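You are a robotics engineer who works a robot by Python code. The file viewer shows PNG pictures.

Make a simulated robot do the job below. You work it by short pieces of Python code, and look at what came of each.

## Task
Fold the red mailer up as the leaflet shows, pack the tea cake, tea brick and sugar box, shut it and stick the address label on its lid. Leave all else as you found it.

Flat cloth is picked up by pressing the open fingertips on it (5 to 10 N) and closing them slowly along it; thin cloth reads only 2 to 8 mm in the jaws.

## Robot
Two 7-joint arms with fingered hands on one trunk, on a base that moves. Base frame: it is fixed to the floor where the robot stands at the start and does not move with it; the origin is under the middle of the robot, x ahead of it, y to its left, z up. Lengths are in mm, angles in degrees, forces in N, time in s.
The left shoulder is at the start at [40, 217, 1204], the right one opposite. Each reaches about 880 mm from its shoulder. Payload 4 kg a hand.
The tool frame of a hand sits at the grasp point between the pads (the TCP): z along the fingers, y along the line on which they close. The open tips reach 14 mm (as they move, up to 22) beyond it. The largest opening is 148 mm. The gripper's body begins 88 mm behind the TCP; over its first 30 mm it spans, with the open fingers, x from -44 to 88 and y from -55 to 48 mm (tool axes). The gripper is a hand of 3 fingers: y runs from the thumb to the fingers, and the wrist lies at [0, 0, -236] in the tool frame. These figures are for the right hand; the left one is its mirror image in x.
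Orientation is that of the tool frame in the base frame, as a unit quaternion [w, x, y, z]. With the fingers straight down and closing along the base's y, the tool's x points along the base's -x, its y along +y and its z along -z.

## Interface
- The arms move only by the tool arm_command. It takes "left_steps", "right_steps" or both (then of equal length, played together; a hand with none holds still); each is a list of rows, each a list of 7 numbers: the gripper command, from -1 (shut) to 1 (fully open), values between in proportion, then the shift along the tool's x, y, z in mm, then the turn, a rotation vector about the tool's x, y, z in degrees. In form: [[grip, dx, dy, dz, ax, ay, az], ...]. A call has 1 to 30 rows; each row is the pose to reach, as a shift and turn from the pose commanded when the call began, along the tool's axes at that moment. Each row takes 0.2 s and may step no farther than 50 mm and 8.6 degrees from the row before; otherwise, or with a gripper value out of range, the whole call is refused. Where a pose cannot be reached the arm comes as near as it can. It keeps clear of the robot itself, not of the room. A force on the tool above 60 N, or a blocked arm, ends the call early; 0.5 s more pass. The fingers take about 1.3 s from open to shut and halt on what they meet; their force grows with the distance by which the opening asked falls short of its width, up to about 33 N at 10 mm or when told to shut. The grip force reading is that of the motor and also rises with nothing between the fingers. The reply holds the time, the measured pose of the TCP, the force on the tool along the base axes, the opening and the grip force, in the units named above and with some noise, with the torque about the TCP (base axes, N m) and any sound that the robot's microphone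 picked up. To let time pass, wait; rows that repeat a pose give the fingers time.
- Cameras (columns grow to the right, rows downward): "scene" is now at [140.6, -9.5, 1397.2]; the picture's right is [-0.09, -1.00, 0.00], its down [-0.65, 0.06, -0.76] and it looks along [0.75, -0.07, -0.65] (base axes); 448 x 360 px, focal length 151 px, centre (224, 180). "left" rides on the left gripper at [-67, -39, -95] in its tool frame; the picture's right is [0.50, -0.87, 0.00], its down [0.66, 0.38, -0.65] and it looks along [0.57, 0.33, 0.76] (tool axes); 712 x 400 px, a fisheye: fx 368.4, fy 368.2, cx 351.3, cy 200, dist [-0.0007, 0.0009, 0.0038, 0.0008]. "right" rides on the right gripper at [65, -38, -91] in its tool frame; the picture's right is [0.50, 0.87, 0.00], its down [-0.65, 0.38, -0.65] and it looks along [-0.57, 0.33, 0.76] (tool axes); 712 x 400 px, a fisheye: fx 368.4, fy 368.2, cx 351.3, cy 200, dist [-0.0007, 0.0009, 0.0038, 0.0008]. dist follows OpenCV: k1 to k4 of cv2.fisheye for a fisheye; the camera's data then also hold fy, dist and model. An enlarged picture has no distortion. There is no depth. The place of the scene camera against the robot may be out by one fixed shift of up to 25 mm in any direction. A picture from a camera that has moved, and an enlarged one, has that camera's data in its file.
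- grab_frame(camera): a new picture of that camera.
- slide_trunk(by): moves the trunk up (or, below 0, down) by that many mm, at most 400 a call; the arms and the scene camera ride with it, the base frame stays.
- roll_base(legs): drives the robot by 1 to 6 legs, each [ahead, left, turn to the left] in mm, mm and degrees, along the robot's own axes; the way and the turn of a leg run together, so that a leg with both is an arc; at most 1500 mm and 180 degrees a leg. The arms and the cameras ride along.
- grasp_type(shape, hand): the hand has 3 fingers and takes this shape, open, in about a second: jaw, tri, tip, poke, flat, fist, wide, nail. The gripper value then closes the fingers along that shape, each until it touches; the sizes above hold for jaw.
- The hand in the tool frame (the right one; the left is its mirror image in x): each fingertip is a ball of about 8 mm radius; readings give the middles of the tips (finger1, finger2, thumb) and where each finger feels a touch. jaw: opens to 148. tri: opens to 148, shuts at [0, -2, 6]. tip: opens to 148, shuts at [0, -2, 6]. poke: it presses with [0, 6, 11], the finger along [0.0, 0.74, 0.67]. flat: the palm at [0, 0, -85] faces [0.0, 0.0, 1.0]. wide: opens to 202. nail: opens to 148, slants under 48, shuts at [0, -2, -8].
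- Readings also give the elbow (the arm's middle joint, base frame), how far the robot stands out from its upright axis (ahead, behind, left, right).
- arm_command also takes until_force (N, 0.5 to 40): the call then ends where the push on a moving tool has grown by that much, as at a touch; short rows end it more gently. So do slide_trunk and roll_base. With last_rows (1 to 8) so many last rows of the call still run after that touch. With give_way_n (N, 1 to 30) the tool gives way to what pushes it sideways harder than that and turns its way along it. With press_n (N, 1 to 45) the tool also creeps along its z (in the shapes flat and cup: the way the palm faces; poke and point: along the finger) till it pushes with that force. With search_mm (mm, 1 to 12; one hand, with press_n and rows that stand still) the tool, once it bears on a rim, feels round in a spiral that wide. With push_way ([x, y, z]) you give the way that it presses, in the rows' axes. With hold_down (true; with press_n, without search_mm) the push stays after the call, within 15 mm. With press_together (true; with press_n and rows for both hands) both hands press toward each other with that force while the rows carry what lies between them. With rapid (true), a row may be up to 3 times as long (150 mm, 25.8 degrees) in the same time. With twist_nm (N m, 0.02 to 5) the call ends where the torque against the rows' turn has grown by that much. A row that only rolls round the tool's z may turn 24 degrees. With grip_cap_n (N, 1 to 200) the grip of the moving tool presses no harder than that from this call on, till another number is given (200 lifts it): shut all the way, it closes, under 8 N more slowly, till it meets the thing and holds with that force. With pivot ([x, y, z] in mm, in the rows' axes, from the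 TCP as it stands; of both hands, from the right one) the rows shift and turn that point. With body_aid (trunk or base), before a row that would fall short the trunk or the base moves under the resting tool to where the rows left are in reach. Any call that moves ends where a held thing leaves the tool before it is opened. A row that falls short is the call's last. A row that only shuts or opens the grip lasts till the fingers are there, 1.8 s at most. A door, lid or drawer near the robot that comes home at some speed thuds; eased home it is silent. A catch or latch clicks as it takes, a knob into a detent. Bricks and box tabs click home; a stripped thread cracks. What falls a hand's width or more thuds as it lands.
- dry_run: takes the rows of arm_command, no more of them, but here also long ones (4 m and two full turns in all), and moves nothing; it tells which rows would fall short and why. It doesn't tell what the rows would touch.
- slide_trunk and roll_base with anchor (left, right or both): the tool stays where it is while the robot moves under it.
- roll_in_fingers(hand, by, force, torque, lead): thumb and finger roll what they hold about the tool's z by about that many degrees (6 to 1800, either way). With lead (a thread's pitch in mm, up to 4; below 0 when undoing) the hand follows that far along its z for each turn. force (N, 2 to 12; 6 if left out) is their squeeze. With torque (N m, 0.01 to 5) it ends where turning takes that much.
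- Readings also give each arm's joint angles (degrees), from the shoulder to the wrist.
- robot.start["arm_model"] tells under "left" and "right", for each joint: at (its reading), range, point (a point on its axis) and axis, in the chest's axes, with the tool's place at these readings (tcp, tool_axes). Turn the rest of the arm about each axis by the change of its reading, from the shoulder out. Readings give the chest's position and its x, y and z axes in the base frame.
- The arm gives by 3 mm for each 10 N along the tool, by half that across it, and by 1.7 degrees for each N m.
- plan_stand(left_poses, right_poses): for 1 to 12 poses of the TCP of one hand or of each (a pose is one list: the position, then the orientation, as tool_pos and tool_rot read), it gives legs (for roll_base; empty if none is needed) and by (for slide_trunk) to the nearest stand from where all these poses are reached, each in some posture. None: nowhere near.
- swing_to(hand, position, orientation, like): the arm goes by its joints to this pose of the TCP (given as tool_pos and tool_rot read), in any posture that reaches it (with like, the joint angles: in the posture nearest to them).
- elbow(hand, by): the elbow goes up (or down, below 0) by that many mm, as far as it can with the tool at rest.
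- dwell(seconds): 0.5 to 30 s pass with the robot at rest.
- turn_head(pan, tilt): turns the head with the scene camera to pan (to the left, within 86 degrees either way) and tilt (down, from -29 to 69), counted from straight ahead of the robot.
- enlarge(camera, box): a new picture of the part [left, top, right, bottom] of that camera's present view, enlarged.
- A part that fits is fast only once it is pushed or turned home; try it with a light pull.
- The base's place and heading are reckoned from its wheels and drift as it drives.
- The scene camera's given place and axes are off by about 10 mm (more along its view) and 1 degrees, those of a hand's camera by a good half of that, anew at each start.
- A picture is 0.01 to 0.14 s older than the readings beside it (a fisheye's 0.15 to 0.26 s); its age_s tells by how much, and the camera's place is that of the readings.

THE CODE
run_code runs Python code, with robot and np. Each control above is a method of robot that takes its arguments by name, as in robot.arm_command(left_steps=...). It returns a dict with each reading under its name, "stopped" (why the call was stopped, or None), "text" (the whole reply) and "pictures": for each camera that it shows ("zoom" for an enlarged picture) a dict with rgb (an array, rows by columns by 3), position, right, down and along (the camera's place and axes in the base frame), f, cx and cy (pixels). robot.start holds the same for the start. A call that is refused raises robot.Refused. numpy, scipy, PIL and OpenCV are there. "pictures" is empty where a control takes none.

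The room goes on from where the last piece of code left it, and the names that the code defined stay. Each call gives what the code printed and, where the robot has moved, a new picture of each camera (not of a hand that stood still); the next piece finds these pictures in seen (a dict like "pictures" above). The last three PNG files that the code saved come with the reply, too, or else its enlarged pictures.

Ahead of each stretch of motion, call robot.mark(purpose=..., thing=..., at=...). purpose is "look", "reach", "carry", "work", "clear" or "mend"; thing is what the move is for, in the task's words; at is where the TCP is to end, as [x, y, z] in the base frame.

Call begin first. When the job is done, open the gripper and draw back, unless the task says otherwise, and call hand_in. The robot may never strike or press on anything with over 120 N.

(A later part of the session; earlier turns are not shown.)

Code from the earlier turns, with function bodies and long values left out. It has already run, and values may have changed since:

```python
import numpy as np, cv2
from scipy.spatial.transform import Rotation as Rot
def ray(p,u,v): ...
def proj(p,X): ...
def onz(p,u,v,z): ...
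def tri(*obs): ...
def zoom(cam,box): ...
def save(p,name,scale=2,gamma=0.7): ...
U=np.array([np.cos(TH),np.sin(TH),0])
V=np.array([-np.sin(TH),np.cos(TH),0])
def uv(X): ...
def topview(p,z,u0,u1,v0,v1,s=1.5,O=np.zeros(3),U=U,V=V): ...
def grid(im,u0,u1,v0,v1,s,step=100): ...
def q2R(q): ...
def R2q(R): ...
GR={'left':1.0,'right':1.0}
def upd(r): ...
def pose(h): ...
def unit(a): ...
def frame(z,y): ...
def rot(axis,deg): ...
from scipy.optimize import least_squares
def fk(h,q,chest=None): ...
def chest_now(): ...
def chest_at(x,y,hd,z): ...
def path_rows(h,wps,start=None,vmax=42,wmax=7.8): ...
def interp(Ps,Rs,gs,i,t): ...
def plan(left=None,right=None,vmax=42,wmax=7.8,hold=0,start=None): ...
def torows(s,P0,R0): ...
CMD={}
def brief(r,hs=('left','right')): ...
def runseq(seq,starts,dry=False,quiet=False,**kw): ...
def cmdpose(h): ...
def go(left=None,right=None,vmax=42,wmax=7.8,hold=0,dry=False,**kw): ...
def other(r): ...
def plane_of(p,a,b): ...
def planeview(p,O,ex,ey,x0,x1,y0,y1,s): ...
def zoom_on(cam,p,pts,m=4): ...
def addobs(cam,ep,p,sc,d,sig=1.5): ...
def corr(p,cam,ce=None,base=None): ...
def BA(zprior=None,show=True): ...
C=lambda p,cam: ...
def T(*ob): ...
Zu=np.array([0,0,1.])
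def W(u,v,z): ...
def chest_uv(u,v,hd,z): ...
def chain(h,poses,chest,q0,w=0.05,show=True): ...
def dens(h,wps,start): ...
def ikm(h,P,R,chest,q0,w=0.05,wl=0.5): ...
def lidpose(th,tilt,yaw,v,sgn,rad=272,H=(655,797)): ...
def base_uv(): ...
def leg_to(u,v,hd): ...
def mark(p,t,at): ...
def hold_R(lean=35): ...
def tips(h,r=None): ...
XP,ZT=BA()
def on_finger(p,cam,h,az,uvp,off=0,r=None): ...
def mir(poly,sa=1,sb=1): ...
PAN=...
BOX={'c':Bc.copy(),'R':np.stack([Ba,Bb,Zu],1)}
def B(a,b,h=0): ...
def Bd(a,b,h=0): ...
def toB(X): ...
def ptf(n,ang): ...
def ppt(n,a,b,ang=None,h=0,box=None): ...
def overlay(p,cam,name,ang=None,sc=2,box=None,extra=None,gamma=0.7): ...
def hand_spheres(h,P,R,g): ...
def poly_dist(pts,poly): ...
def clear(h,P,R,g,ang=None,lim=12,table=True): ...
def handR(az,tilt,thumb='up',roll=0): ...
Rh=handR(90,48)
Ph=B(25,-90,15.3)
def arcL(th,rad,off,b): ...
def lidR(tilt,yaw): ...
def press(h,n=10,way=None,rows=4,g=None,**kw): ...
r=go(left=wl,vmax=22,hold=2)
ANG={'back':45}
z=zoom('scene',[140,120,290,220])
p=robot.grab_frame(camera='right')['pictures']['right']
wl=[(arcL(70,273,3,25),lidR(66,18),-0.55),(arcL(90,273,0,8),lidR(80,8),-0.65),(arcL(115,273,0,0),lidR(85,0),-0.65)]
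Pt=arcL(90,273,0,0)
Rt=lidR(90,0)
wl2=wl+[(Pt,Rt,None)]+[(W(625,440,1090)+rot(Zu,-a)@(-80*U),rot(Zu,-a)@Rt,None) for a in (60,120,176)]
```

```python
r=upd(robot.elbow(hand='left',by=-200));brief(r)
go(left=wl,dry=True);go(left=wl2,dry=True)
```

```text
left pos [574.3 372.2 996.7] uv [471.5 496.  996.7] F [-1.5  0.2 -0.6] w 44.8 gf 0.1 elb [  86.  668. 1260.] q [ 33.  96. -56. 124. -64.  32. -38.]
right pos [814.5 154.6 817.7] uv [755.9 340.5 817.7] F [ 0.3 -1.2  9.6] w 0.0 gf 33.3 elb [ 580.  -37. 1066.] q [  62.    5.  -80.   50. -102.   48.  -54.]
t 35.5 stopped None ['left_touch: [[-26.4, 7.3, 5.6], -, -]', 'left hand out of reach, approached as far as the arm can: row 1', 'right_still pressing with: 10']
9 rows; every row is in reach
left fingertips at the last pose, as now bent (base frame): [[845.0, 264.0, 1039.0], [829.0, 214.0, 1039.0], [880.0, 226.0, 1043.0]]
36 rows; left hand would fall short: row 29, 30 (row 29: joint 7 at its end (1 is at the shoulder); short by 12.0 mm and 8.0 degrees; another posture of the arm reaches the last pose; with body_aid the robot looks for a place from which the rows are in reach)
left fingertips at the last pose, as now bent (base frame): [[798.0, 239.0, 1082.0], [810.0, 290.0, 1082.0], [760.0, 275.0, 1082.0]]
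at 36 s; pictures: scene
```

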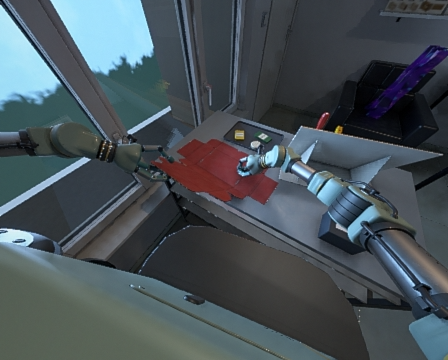

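```python
def fit(obs,free,fitbox=False,ang0=None,tilt=False,apply=True):
    """obs: list of (pic,cam,scale,[(panel,a,b,u,v),...])"""
    ang0=dict(ANG if ang0 is None else ang0);qs=[C(o[0],o[1]) for o in obs];nb=(6 if tilt else 3) if fitbox else 0
    def un(x):
        ang=dict(ang0);ang.update(zip(free,x[nb:]));box=dict(BOX)
        if fitbox:
            box={'c':BOX['c']+[x[0],x[1],0],'R':rot(Zu,x[2]+1e-9)@BOX['R']}
            if tilt:box['c']=box['c']+[0,0,x[3]];box['R']=box['R']@Rot.from_rotvec(np.radians([x[4],x[5],0])).as_matrix()
        return ang,box
    def f(x):
        ang,box=un(x);res=[]
        for q,o in zip(qs,obs):
            for n,a_,b_,u,v in o[3]:
                X=ppt(n,a_,b_,ang,0,box);d=np.linalg.norm(X-q['position'])
                res+=list((proj(q,X)-[(u+.5)/o[2]-.5,(v+.5)/o[2]-.5])*d/q['f'])
        return np.array(res+[0.01*(x[nb+i]-ang0.get(k,0)) for i,k in enumerate(free)])
    s=least_squares(f,np.r_[np.zeros(nb),[ang0.get(k,0) for k in free]],loss='soft_l1',f_scale=2);ang,box=un(s.x)
    print({k:round(float(ang[k]),1) for k in free},'box',s.x[:nb],'res',s.fun[:len(s.fun)-len(free)].round(1))
    if apply:ANG.update(ang);BOX.update(box)
    return ang,box
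fit([(z,'scene',3,[('bearM',-135.5,-195,921,803),('back',-155,-113,777,737),('flapM',-277,-178,765,828),('flapP',-277,178,157,424),('bearP',-135.5,195,345,444),('lid',-310,-113,585,741)])],['back','lid'])
wl=[(arcL(70,272,3,25),lidR(66,18),-0.55),(arcL(90,272,0,8),lidR(80,8),-0.65),(arcL(110,272,0,0),lidR(85,0),-0.65)]
mark('work','red mailer',wl[-1][0])
r=go(left=wl,vmax=25,hold=3)
z=zoom('scene',[140,90,290,220]);ANG.update(back=100,lid=12);overlay(z,'scene','a.png',sc=3)
p=robot.grab_frame(camera='right')['pictures']['right'];overlay(p,'right','b.png',sc=1.6)
```

```text
{'back': 36.5, 'lid': 11.5} box [] res [ 2.9 -0.7 -5.7 -6.3  6.2 -0.7  1.7  2.4 -2.7  1.8  7.4  1.6]
left pos [ 829.8  240.6 1054. ] uv [ 750.7  427.7 1054. ] F [-0.9  0.7  0.4] w 25.5 gf 0.1 elb [ 467.  519. 1248.] q [  91.   26.  -80.   65. -135.  117.  -18.]
t 39.7 stopped None ['left_mean force: [-0.54, 0.32, 0.33]', 'left_touch: [-, [18.7, 5.0, 15.1], -]', 'right_mean force: [-0.18, -0.68, 10.19]', 'right_still pressing with: 10', "left joints allow a turn about the tool's z of: [160.0, -200.0]"]
at 40 s; pictures: scene, left, a.png, b.png
```

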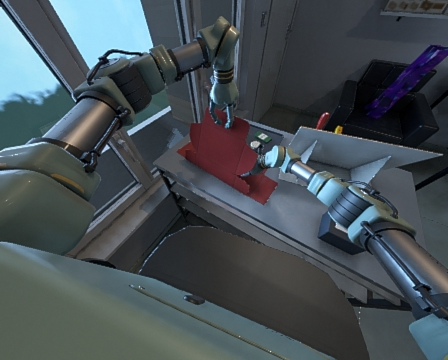

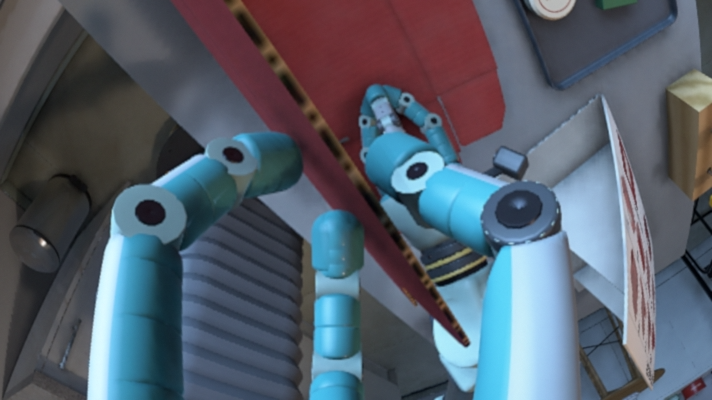

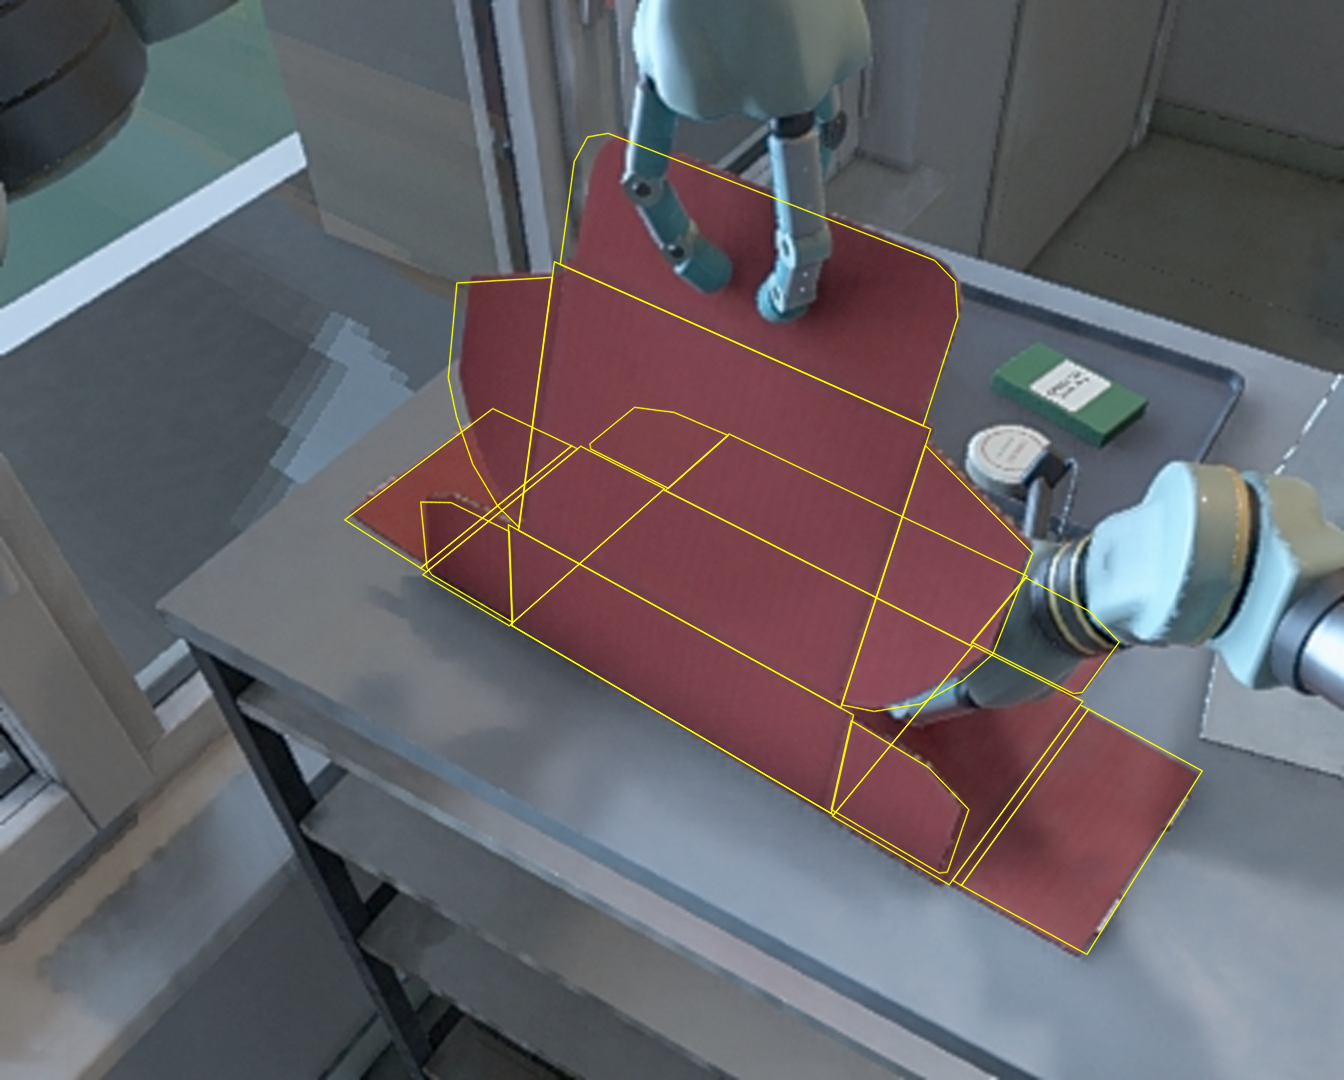

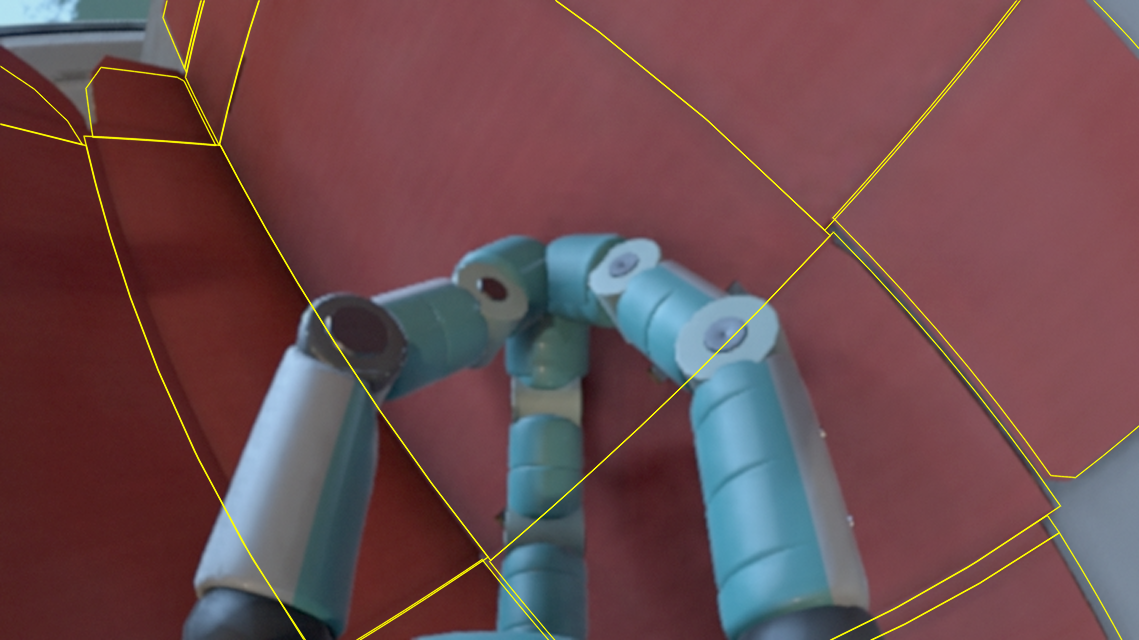

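```python
wl=[(arcL(118,272,0,0),lidR(85,0),-0.65),(arcL(118,272,0,0),lidR(85,0),-0.65),(arcL(92,274,0,0),lidR(90,0),-0.3)]
mark('work','red mailer',wl[-1][0])
r=go(left=wl,vmax=22,hold=3)
z=zoom('scene',[140,90,290,220]);ANG.update(back=90,lid=0);overlay(z,'scene','a.png',sc=3)
p=robot.grab_frame(camera='right')['pictures']['right'];overlay(p,'right','b.png',sc=1.6)
```

```text
left pos [ 749.6  267.3 1071.8] uv [ 666.5  434.9 1071.8] F [0.7 0.4 0. ] w 51.2 gf 0.0 elb [ 426.  568. 1258.] q [  93.   36.  -81.   85. -134.  126.  -13.]
t 42.4 stopped None ['left_mean force: [-0.69, 0.15, 0.12]', 'left_touch: [-, [29.9, 10.2, 6.0], -]', 'right_mean force: [-0.1, -1.0, 10.39]', 'right_still pressing with: 10', "left joints allow a turn about the tool's z of: [170.0, -200.0]"]
at 42 s; pictures: scene, left, a.png, b.png
```

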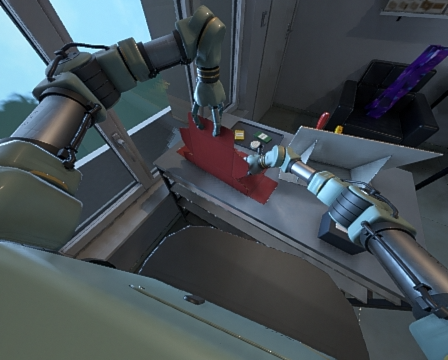

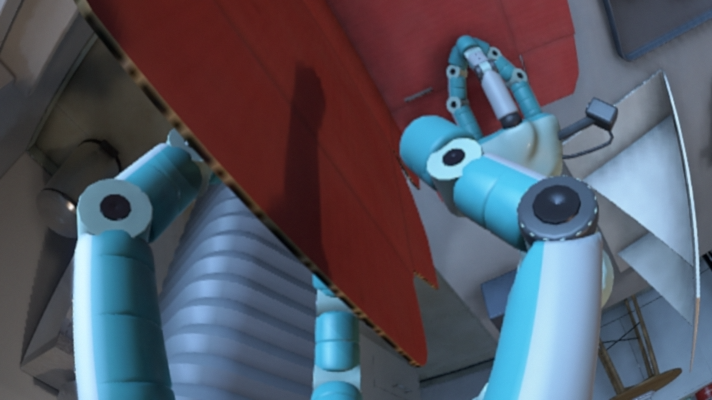

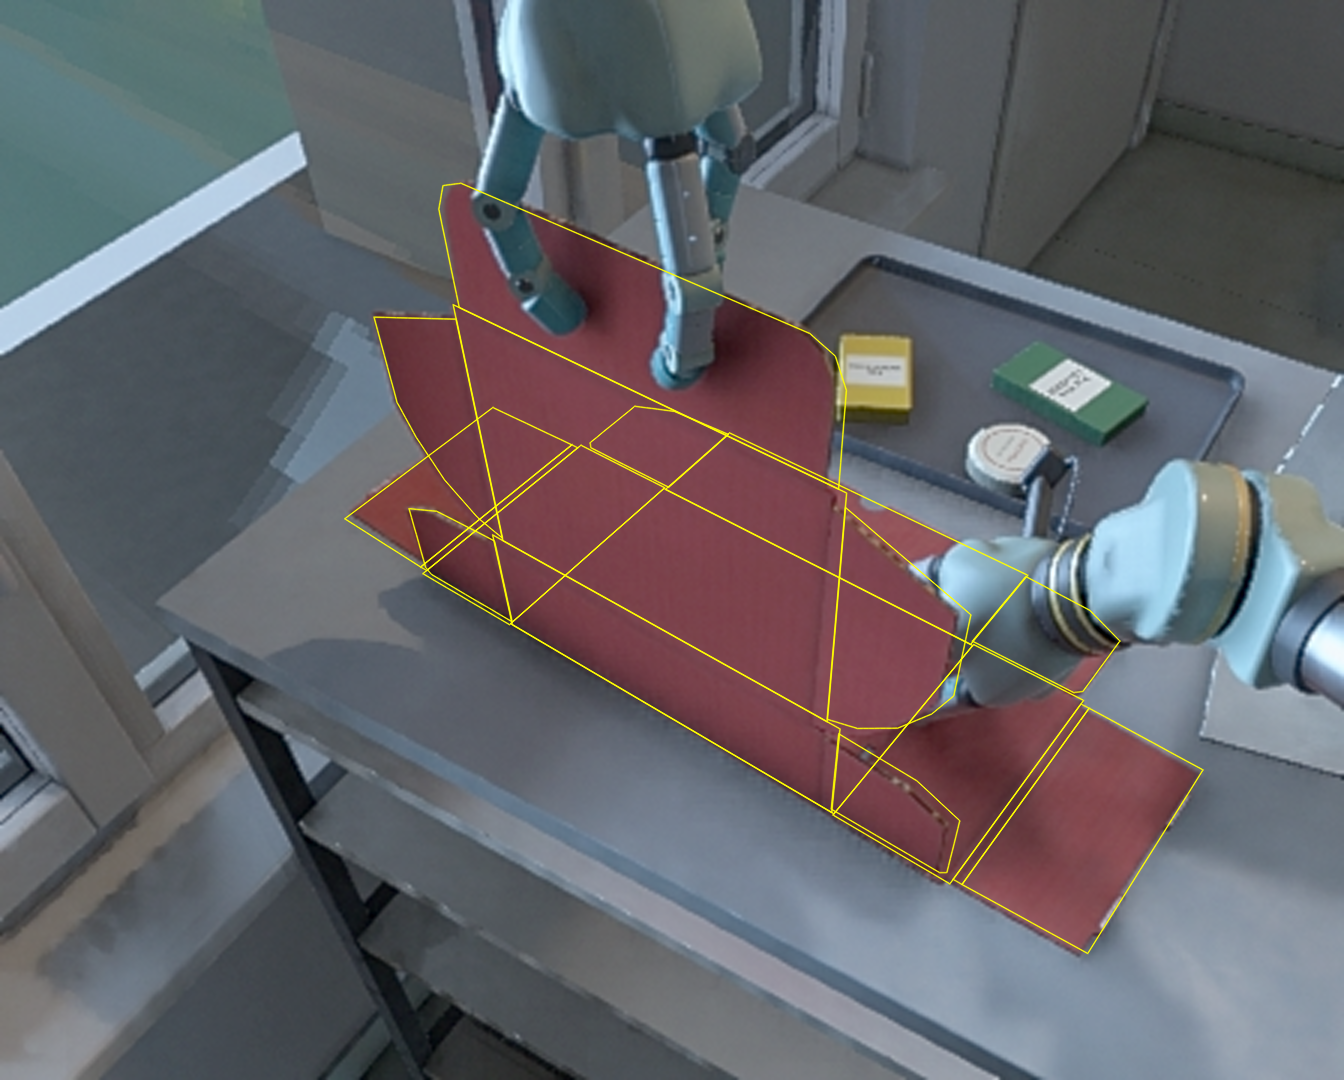

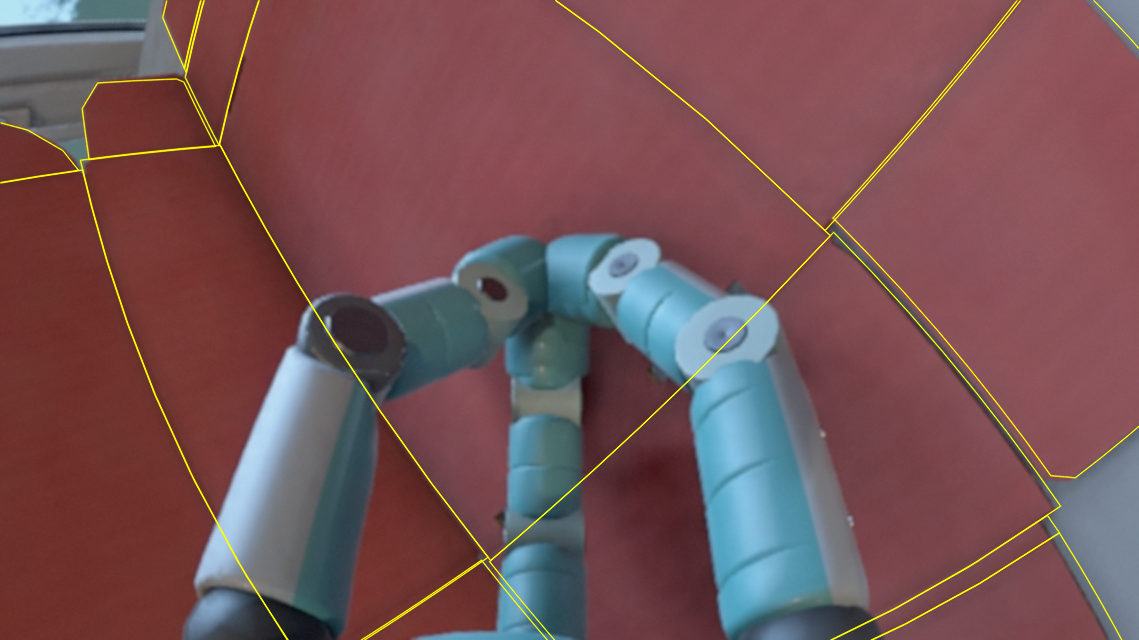

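```python
r=upd(robot.dwell(seconds=1.5));brief(r)
z=zoom('scene',[165,100,285,215]);save(z,'a.png',3)
zr=zoom('right',[0,0,240,240]);save(zr,'b.png',1.4)
```

```text
left pos [ 749.4  267.8 1071.6] uv [ 666.2  435.3 1071.6] F [0.4 0.3 0.3] w 51.2 gf 0.0 elb [ 426.  568. 1258.] q [  93.   36.  -81.   85. -134.  126.  -13.]
right pos [814.5 154.5 817.6] uv [755.9 340.4 817.6] F [ 0.6 -0.7 10.1] w 0.0 gf 32.9 elb [ 579.  -39. 1065.] q [  62.    5.  -80.   51. -102.   48.  -53.]
t 43.9 stopped None ['left_mean force: [-0.28, 0.04, -0.19]', 'left_touch: [-, [30.5, 10.2, 6.3], -]', 'right_mean force: [-0.37, -0.57, 10.14]', 'right_still pressing with: 10']
at 44 s; pictures: scene, a.png, b.png
```

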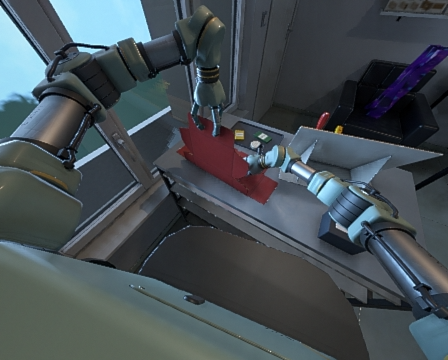

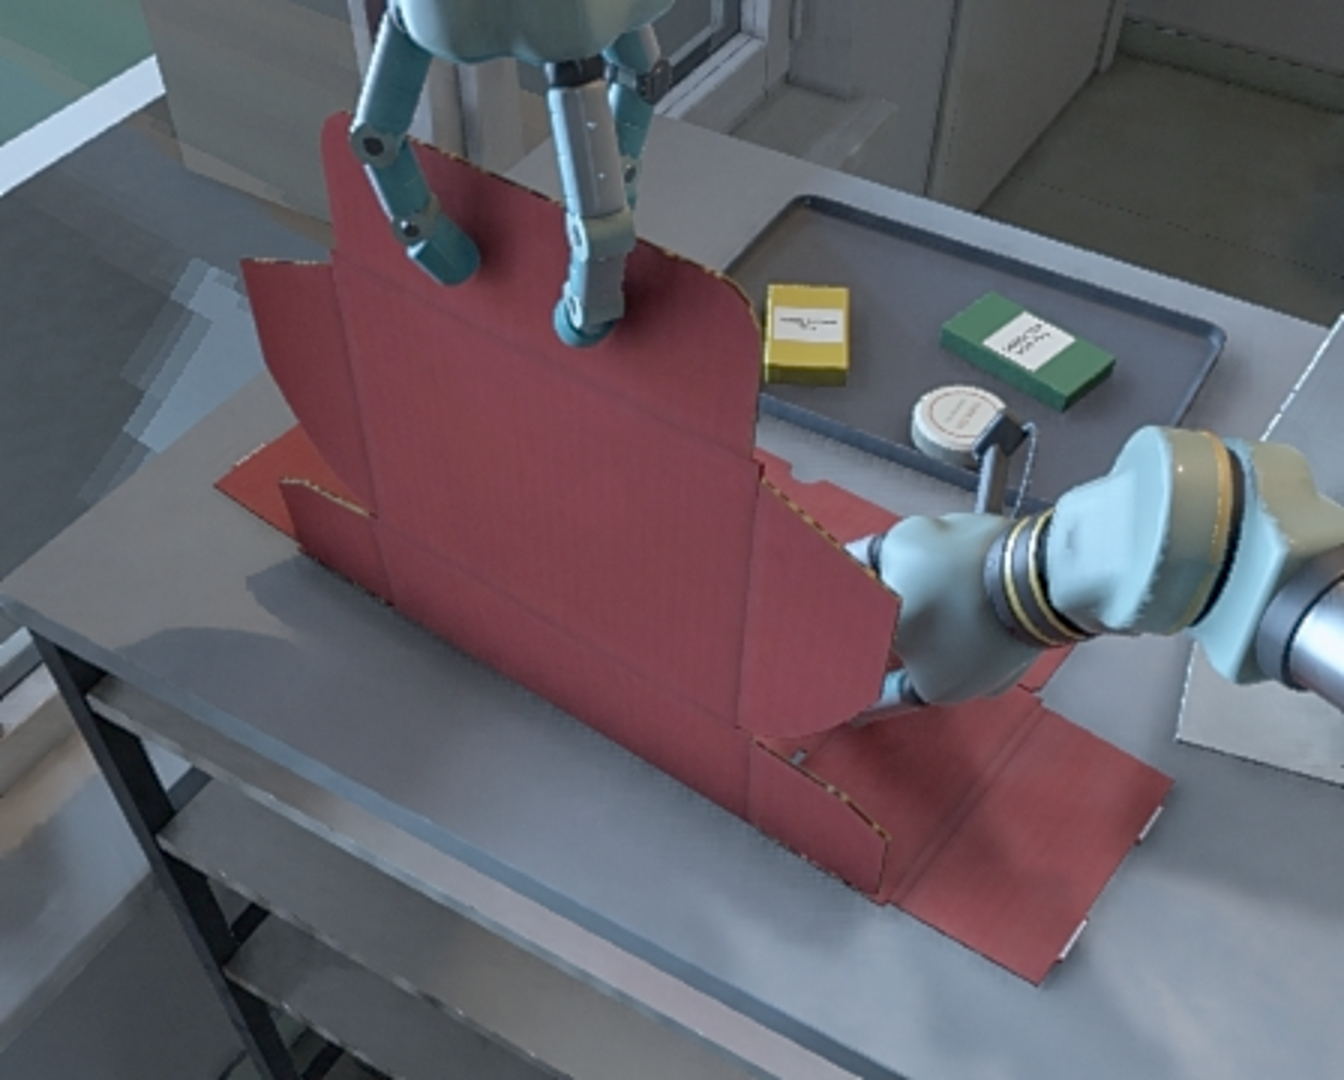

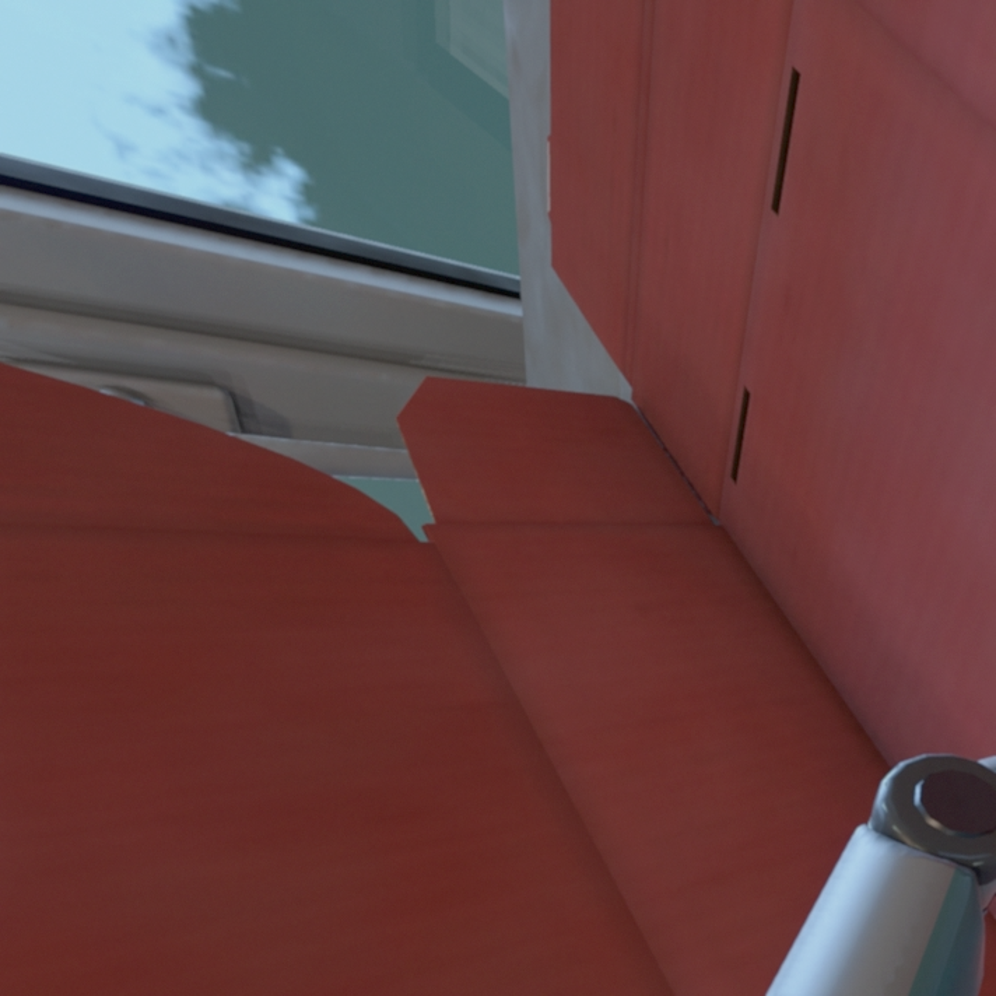

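```python
fit([(z,'scene',3,[('innerM',-73,-278,1040,987),('innerM',73,-278,1174,781),('innerP',-73,278,214,486),('flapP',-277,178,241,260),('flapM',-277,-178,901,599),('lid',-310,-113,762,462),('bearM',-135.5,-195,889,836),('bearP',-135.5,195,279,482),('back',-155,-113,738,724),('sideM',79,-198.5,1041,700)]),
 (zr,'right',1.4,[('innerP',-73,278,553,264),('bearP',-135.5,195,428,377),('bearP',-148,168,397,419),('base',-79,121,718,523),('back',-155,121,422,526),('lid',-155,113,430,542),('base',57,119,794,67),('base',-57,115.5,736,483)])],['back','lid'],fitbox=True)
```

```text
{'back': 85.3, 'lid': 6.9} box [ 0.8  0.7 -0.9] res [-0.2 -0.1  0.6 -0.1 -1.5 -0.  -0.2  0.7  1.5  2.1  2.2  0.6  0.6  2.6 -1.6 -1.   0.7  2.6  0.1  0.2  0.5 -0.2 -3.1 -0.2 -2.1  2.2  1.8  0.1 -4.9
 -1.2 -4.2 -0.1 -0.9 -0.1  0.4 -2. ]
at 44 s; pictures: none, as the robot has not moved
```

```python
def rho_of(g):return max(5,8+74*(g+1)/2 if g>-0.98 else 5)
def lidpush(phi,tilt,g=-0.3,rad=260,b=0):
    R=lidR(tilt,0);return (arcL(phi,rad,-10.4,b)-R@np.array([0,rho_of(g)/2,6]),R,g)
for phi,tl_ in ((105,85),(118,78),(126,74),(133,70)):
    w=lidpush(phi,tl_);print(phi,clear('left',*w,{'back':phi-10.5,'lid':14,'tuck':3},lim=15))
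wl=[lidpush(105,85),lidpush(116,79)]
go(left=wl+[lidpush(126,74),lidpush(133,70)],dry=True)
Pr,Rr=pose('right')
wr=[(Pr-Rr[:,2]*25+Zu*8,Rr,-1),(B(20,-215,110),handR(90,50),-1),(W(690,130,985),handR(70,55),-0.6)]
go(right=wr,dry=True)
mark('work','red mailer',wl[-1][0])
r=go(left=wl,vmax=25)
mark('clear','red mailer',wr[-1][0])
r=go(right=wr,vmax=35)
wl=[lidpush(126,74),lidpush(133,70)]
mark('work','red mailer',wl[-1][0])
r=go(left=wl,vmax=18,hold=3)
z=zoom('scene',[165,100,285,215]);overlay(z,'scene','a.png',{'back':122,'lid':14,'tuck':3},sc=3)
```

```text
105 ['tuck-:f1tip=-1', 'tuck-:f2tip=-1']
118 ['tuck-:f1tip=-1', 'tuck-:f2tip=-1', 'tuck+:th2=15']
126 ['tuck-:f1tip=-1', 'tuck-:f2tip=-1', 'tuck+:th2=8']
133 ['tuck-:f1tip=-1', 'tuck-:f2tip=-1', 'tuck+:th2=4']
7 rows; every row is in reach
left fingertips at the last pose, as now bent (base frame): [[912.0, 246.0, 996.0], [894.0, 190.0, 996.0], [948.0, 202.0, 1013.0]]
8 rows; every row is in reach
right fingertips at the last pose, as now bent (base frame): [[704.0, -37.0, 974.0], [696.0, -31.0, 974.0], [704.0, -28.0, 978.0]]
left pos [ 856.1  233.6 1044.9] uv [ 777.9  427.  1044.9] F [-0.9  0.9 -0.2] w 51.3 gf 0.1 elb [ 468.  517. 1234.] q [  89.   25.  -77.   64. -136.  110.  -16.]
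t 45.5 stopped None ['left_touch: [-, [32.2, 12.9, 14.7], -]', 'right_still pressing with: 10', "left joints allow a turn about the tool's z of: [160.0, -200.0]"]
right pos [698.8 -33.5 979.9] uv [687.3 130.6 979.9] F [-0.1 -0.7 -0.4] w 29.6 gf 0.0 elb [ 589. -268. 1172.] q [  76.   44.  -84.  120. -136.   71.    7.]
t 48.6 stopped None ['left_touch: [-, [32.0, 12.7, 14.9], -]', "right joints allow a turn about the tool's z of: [200.0, -240.0]"]
left pos [ 915.6  212.6 1006.6] uv [ 840.7  420.5 1006.6] F [0.5 0.  1.4] w 51.4 gf 0.1 elb [ 489.  484. 1197.] q [  82.   19.  -71.   53. -139.   95.  -16.]
t 51.0 stopped None ['left_mean force: [-0.19, 0.1, 1.08]', 'left_touch: [[-30.9, 12.8, 15.1], [30.4, 13.0, 14.7], [0.0, -32.9, -8.9]]', 'right_mean force: [-0.04, 0.1, -0.03]', "left joints allow a turn about the tool's z of: [160.0, -200.0]"]
at 51 s; pictures: scene, right, left, a.png
```

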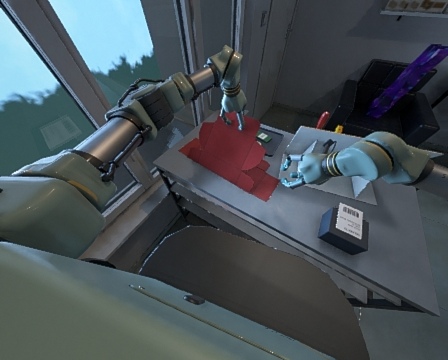

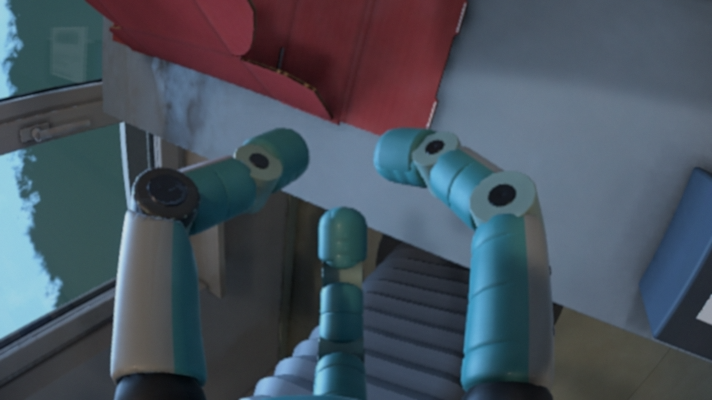

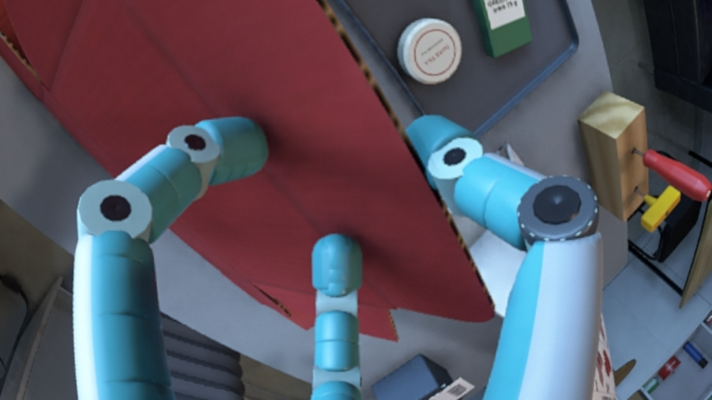

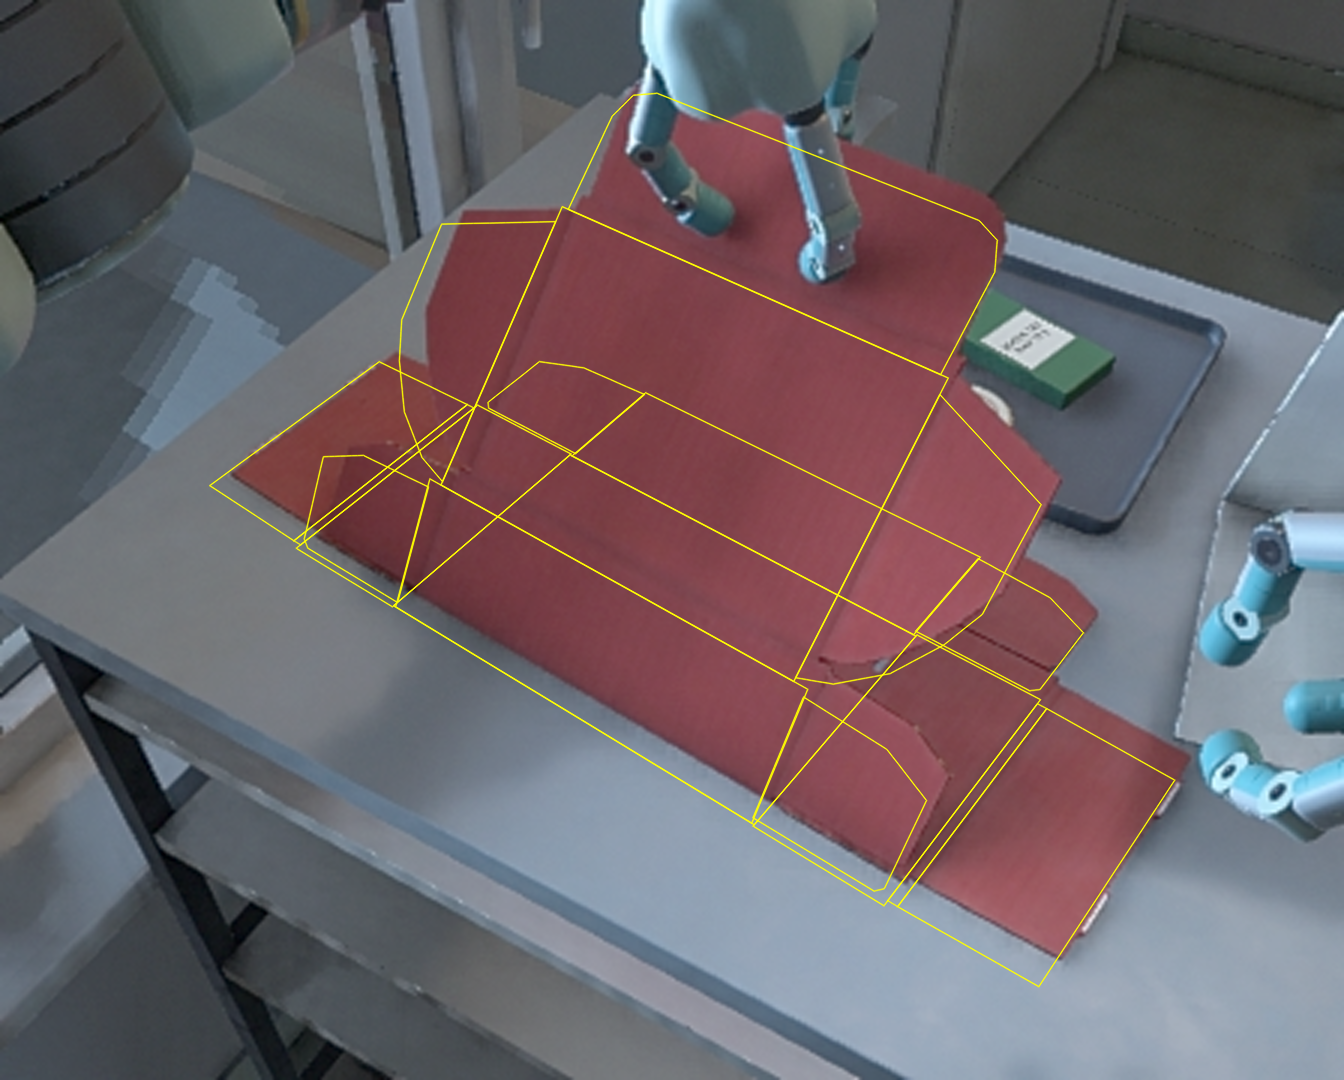

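```python
ANG.update(back=122,lid=14,tuck=3)
zr=zoom('right',[80,0,480,150]);save(zr,'b.png',1.4)
fit([(z,'scene',3,[('innerM',-73,-278,1060,958),('innerM',73,-278,1191,757),('innerP',-73,278,232,474),('innerP',73,278,395,353),('flapP',-277,178,461,210),('flapM',-277,-178,1061,480),('lid',-310,-113,964,361),('bearM',-135.5,-195,950,776),('bearP',-135.5,195,347,454),('back',-155,-113,820,657),('sideM',79,-198.5,1058,679),('fearM',135.5,-195,1098,614)])],['back','lid'],fitbox=True)
print(uv(BOX['c']),uv(ppt('innerM',73,-278)),uv(XP['STl']),uv(onz(C(z,'scene'),1176/3,740/3,ZT)))
```

```text
{'back': 124.6, 'lid': 9.2} box [14.7 -6.6  0.5] res [ 0.6  1.1  0.2  0.2 -2.   0.1 -0.4 -1.3 -0.3 -0.1  0.4  0.7  1.9 -2.1  0.5 -0.  -0.1 -6.1 -0.4  1.4 -0.4  0.2  0.1 -0.3]
[751.6 428.  801.2] [802.  145.1 801.2] [810.6 155.7 800.8] [808.3 155.  801.2]
at 51 s; pictures: b.png
```

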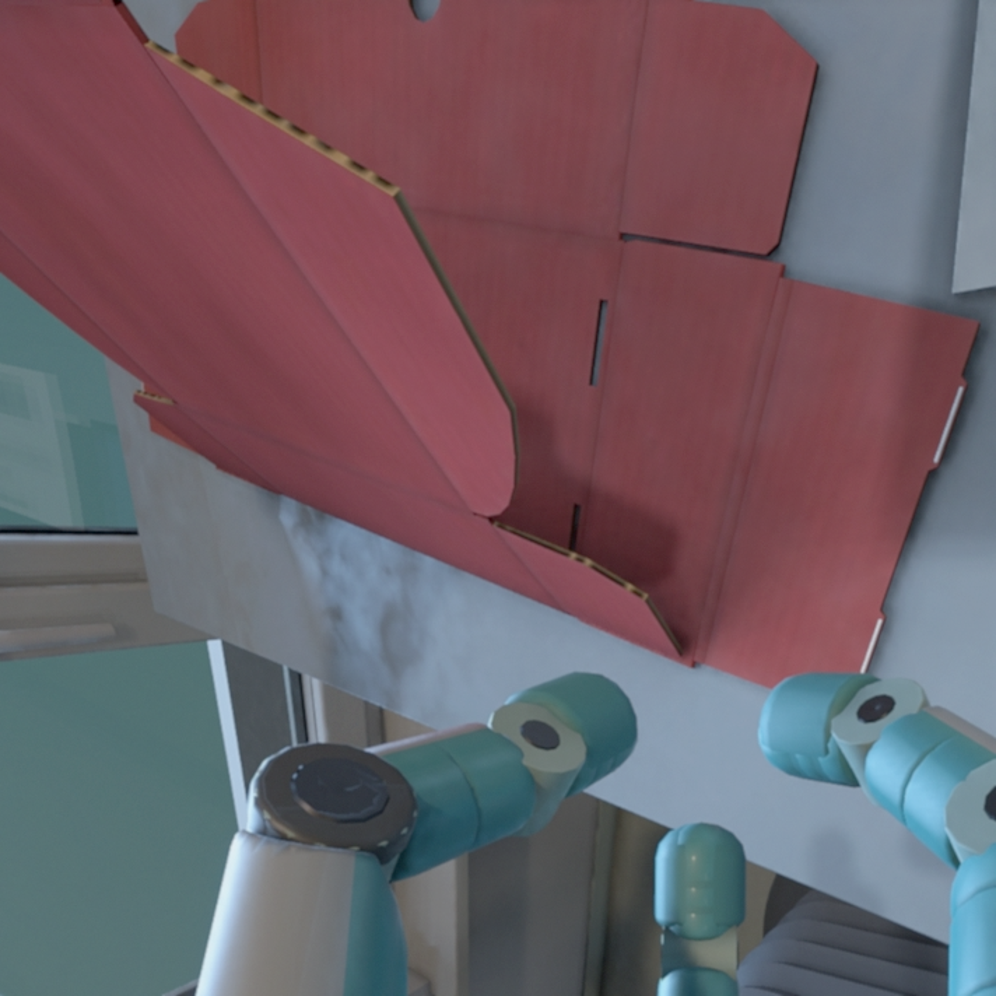

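```python
wl=[lidpush(118,78),lidpush(105,85),(arcL(91,272,0,0),lidR(90,0),-0.3)]
mark('work','red mailer',wl[-1][0])
r=go(left=wl,vmax=28,hold=3)
z=zoom('scene',[165,100,285,215]);ANG.update(back=90,lid=3,tuck=0);overlay(z,'scene','a.png',sc=3)
zr=zoom('right',[60,0,480,200]);overlay(zr,'right','b.png',sc=1.4)
```

```text
left pos [ 760.1  264.  1070.1] uv [ 677.5  434.1 1070.1] F [-0.8 -0.2  0.6] w 52.7 gf 0.1 elb [ 432.  564. 1254.] q [  93.   34.  -81.   82. -135.  126.  -14.]
t 53.4 stopped None ['left_mean force: [-0.98, 0.2, 0.04]', 'right_mean force: [-0.08, -0.2, 0.23]', "left joints allow a turn about the tool's z of: [160.0, -200.0]"]
at 53 s; pictures: scene, left, a.png, b.png
```

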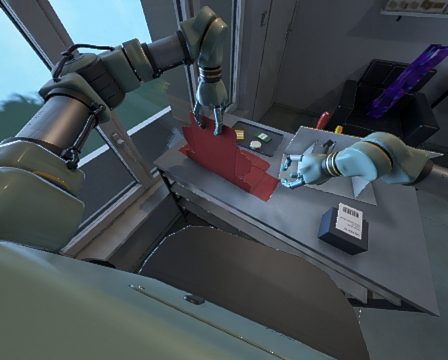

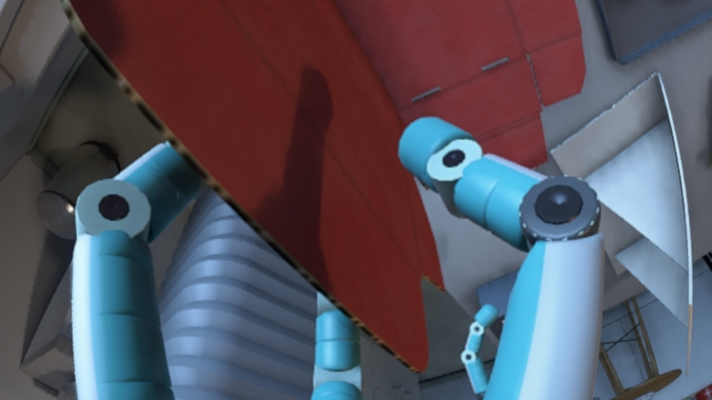

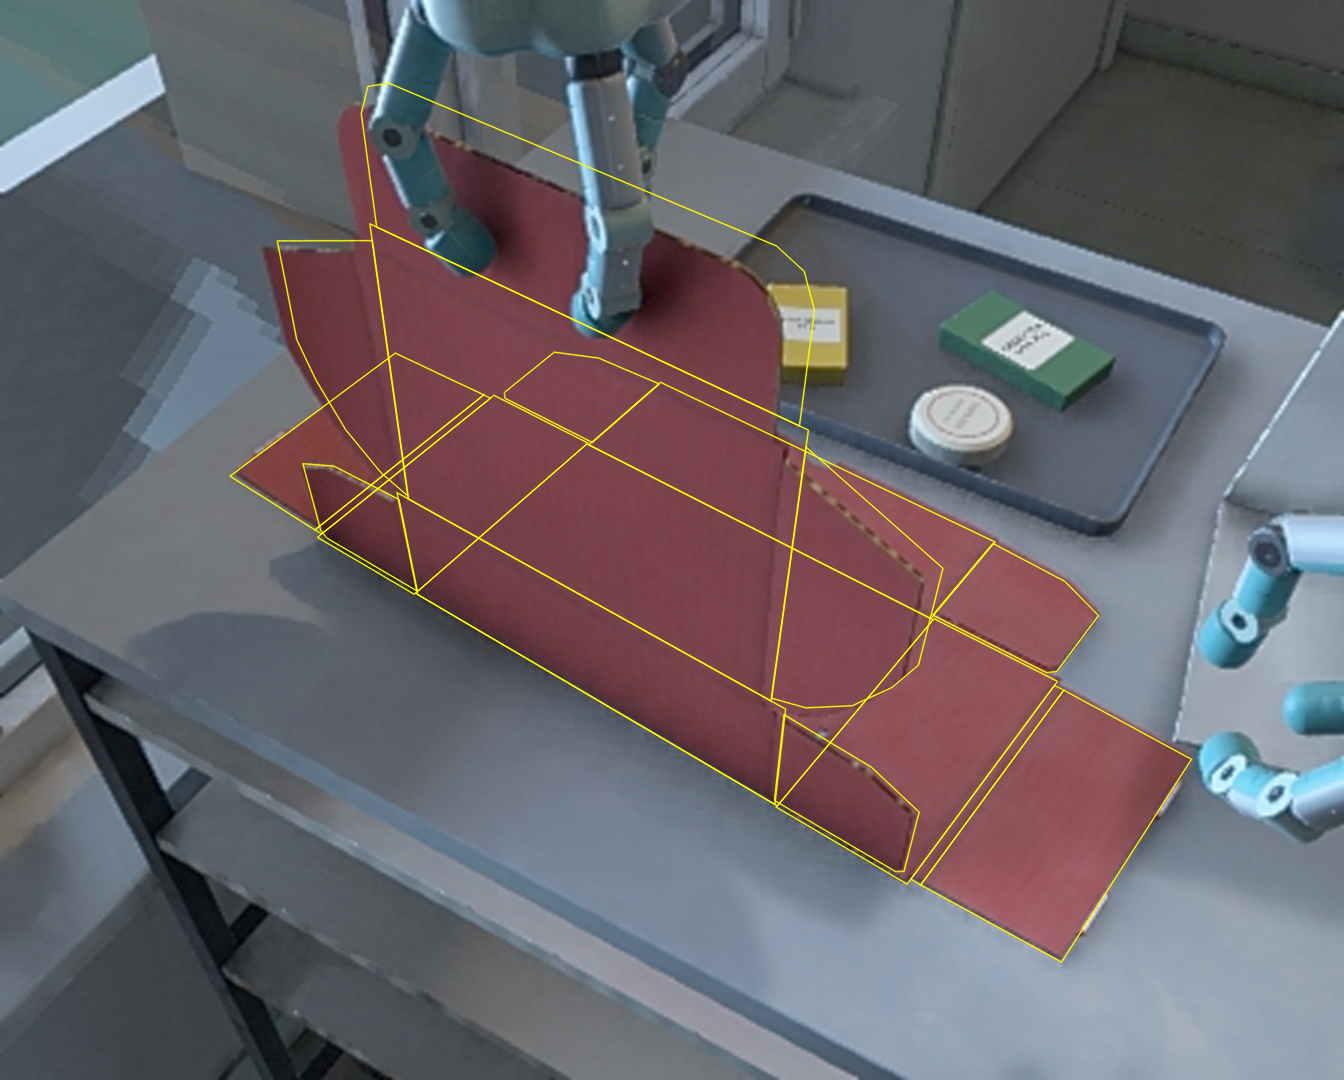

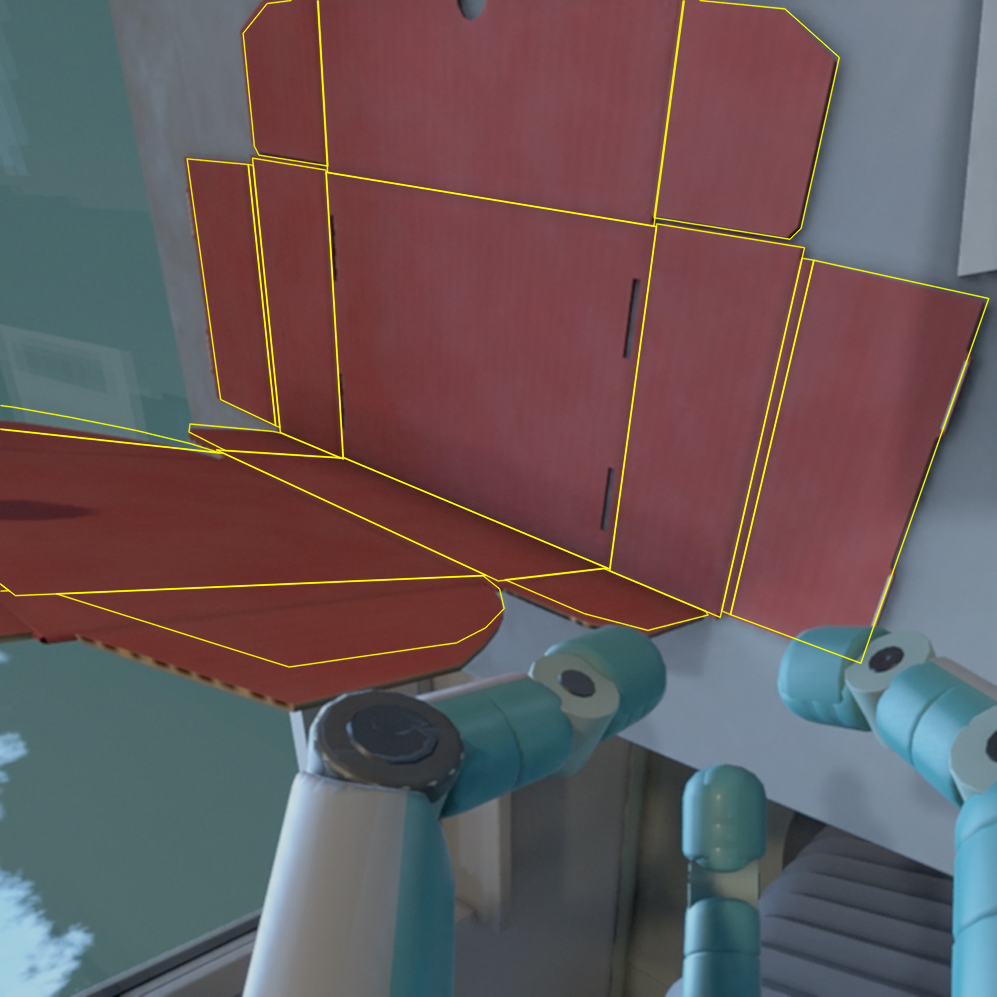

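```python
ANG.update(back=88.5,lid=1.5,tuck=0)
Pg=arcL(90.4,272,0,0);Rg=lidR(90,0);pg=toB(Pg);c0=uv(BOX['c']);y0=np.degrees(np.arctan2(BOX['R'][:,0]@V,BOX['R'][:,0]@U));print(c0,y0)
def turnpath(total,cs,lift=12):
    out=[];boxes=[]
    for f,c,l in cs:
        Rz=rot(Zu,total*f+1e-9);bx={'c':W(c[0],c[1],ZT),'R':Rz@BOX['R']};boxes.append(bx)
        out.append((bx['c']+bx['R']@pg+Zu*l*lift,Rz@Rg,-1))
    return out,boxes
cs=[(0,(738,430),1),(0.04,(690,435),1),(0.13,(640,440),1),(0.25,(620,440),1),(0.4,(615,435),1),(0.55,(615,425),1),(0.7,(615,405),1),(0.85,(613,385),1),(1,(612,370),1),(1,(612,370),0)]
for tot in (180-y0,-180-y0):
    wl,boxes=turnpath(tot,cs);print(tot);go(left=wl,dry=True)
    for bx in boxes:
        pts=np.array([uv(ppt(n,a,b,None,0,bx)) for n in PAN for a,b in PAN[n][3]]);low=pts[pts[:,2]<900]
        st=low[(low[:,1]<200)];print('umax %.0f vmax %.0f  stand-u %.0f  trunk %.0f'%(low[:,0].max(),pts[:,1].max(),st[:,0].max() if len(st) else 0,np.linalg.norm(pts[:,:2]-[175,87],axis=1).min()))
```

```text
[751.6 428.  801.2] -4.615963623008839
184.61596362300884
30 rows; every row is in reach
left fingertips at the last pose, as now bent (base frame): [[765.0, 166.0, 1064.0], [779.0, 223.0, 1065.0], [723.0, 206.0, 1066.0]]
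umax 900 vmax 713  stand-u 788  trunk 473
umax 848 vmax 716  stand-u 776  trunk 460
umax 835 vmax 726  stand-u 663  trunk 476
umax 859 vmax 696  stand-u 750  trunk 491
umax 901 vmax 633  stand-u 0  trunk 409
umax 900 vmax 592  stand-u 0  trunk 289
umax 885 vmax 627  stand-u 428  trunk 272
umax 807 vmax 665  stand-u 606  trunk 259
umax 692 vmax 648  stand-u 692  trunk 311
umax 692 vmax 648  stand-u 692  trunk 311
-175.38403637699116
30 rows; every row is in reach
left fingertips at the last pose, as now bent (base frame): [[765.0, 166.0, 1064.0], [779.0, 223.0, 1065.0], [723.0, 206.0, 1066.0]]
umax 900 vmax 713  stand-u 788  trunk 473
umax 869 vmax 722  stand-u 705  trunk 398
umax 850 vmax 720  stand-u 577  trunk 306
umax 876 vmax 679  stand-u 0  trunk 292
umax 902 vmax 578  stand-u 0  trunk 280
umax 902 vmax 550  stand-u 0  trunk 329
umax 880 vmax 632  stand-u 792  trunk 369
umax 802 vmax 667  stand-u 802  trunk 375
umax 692 vmax 648  stand-u 692  trunk 311
umax 692 vmax 648  stand-u 692  trunk 311
at 53 s; pictures: scene
```

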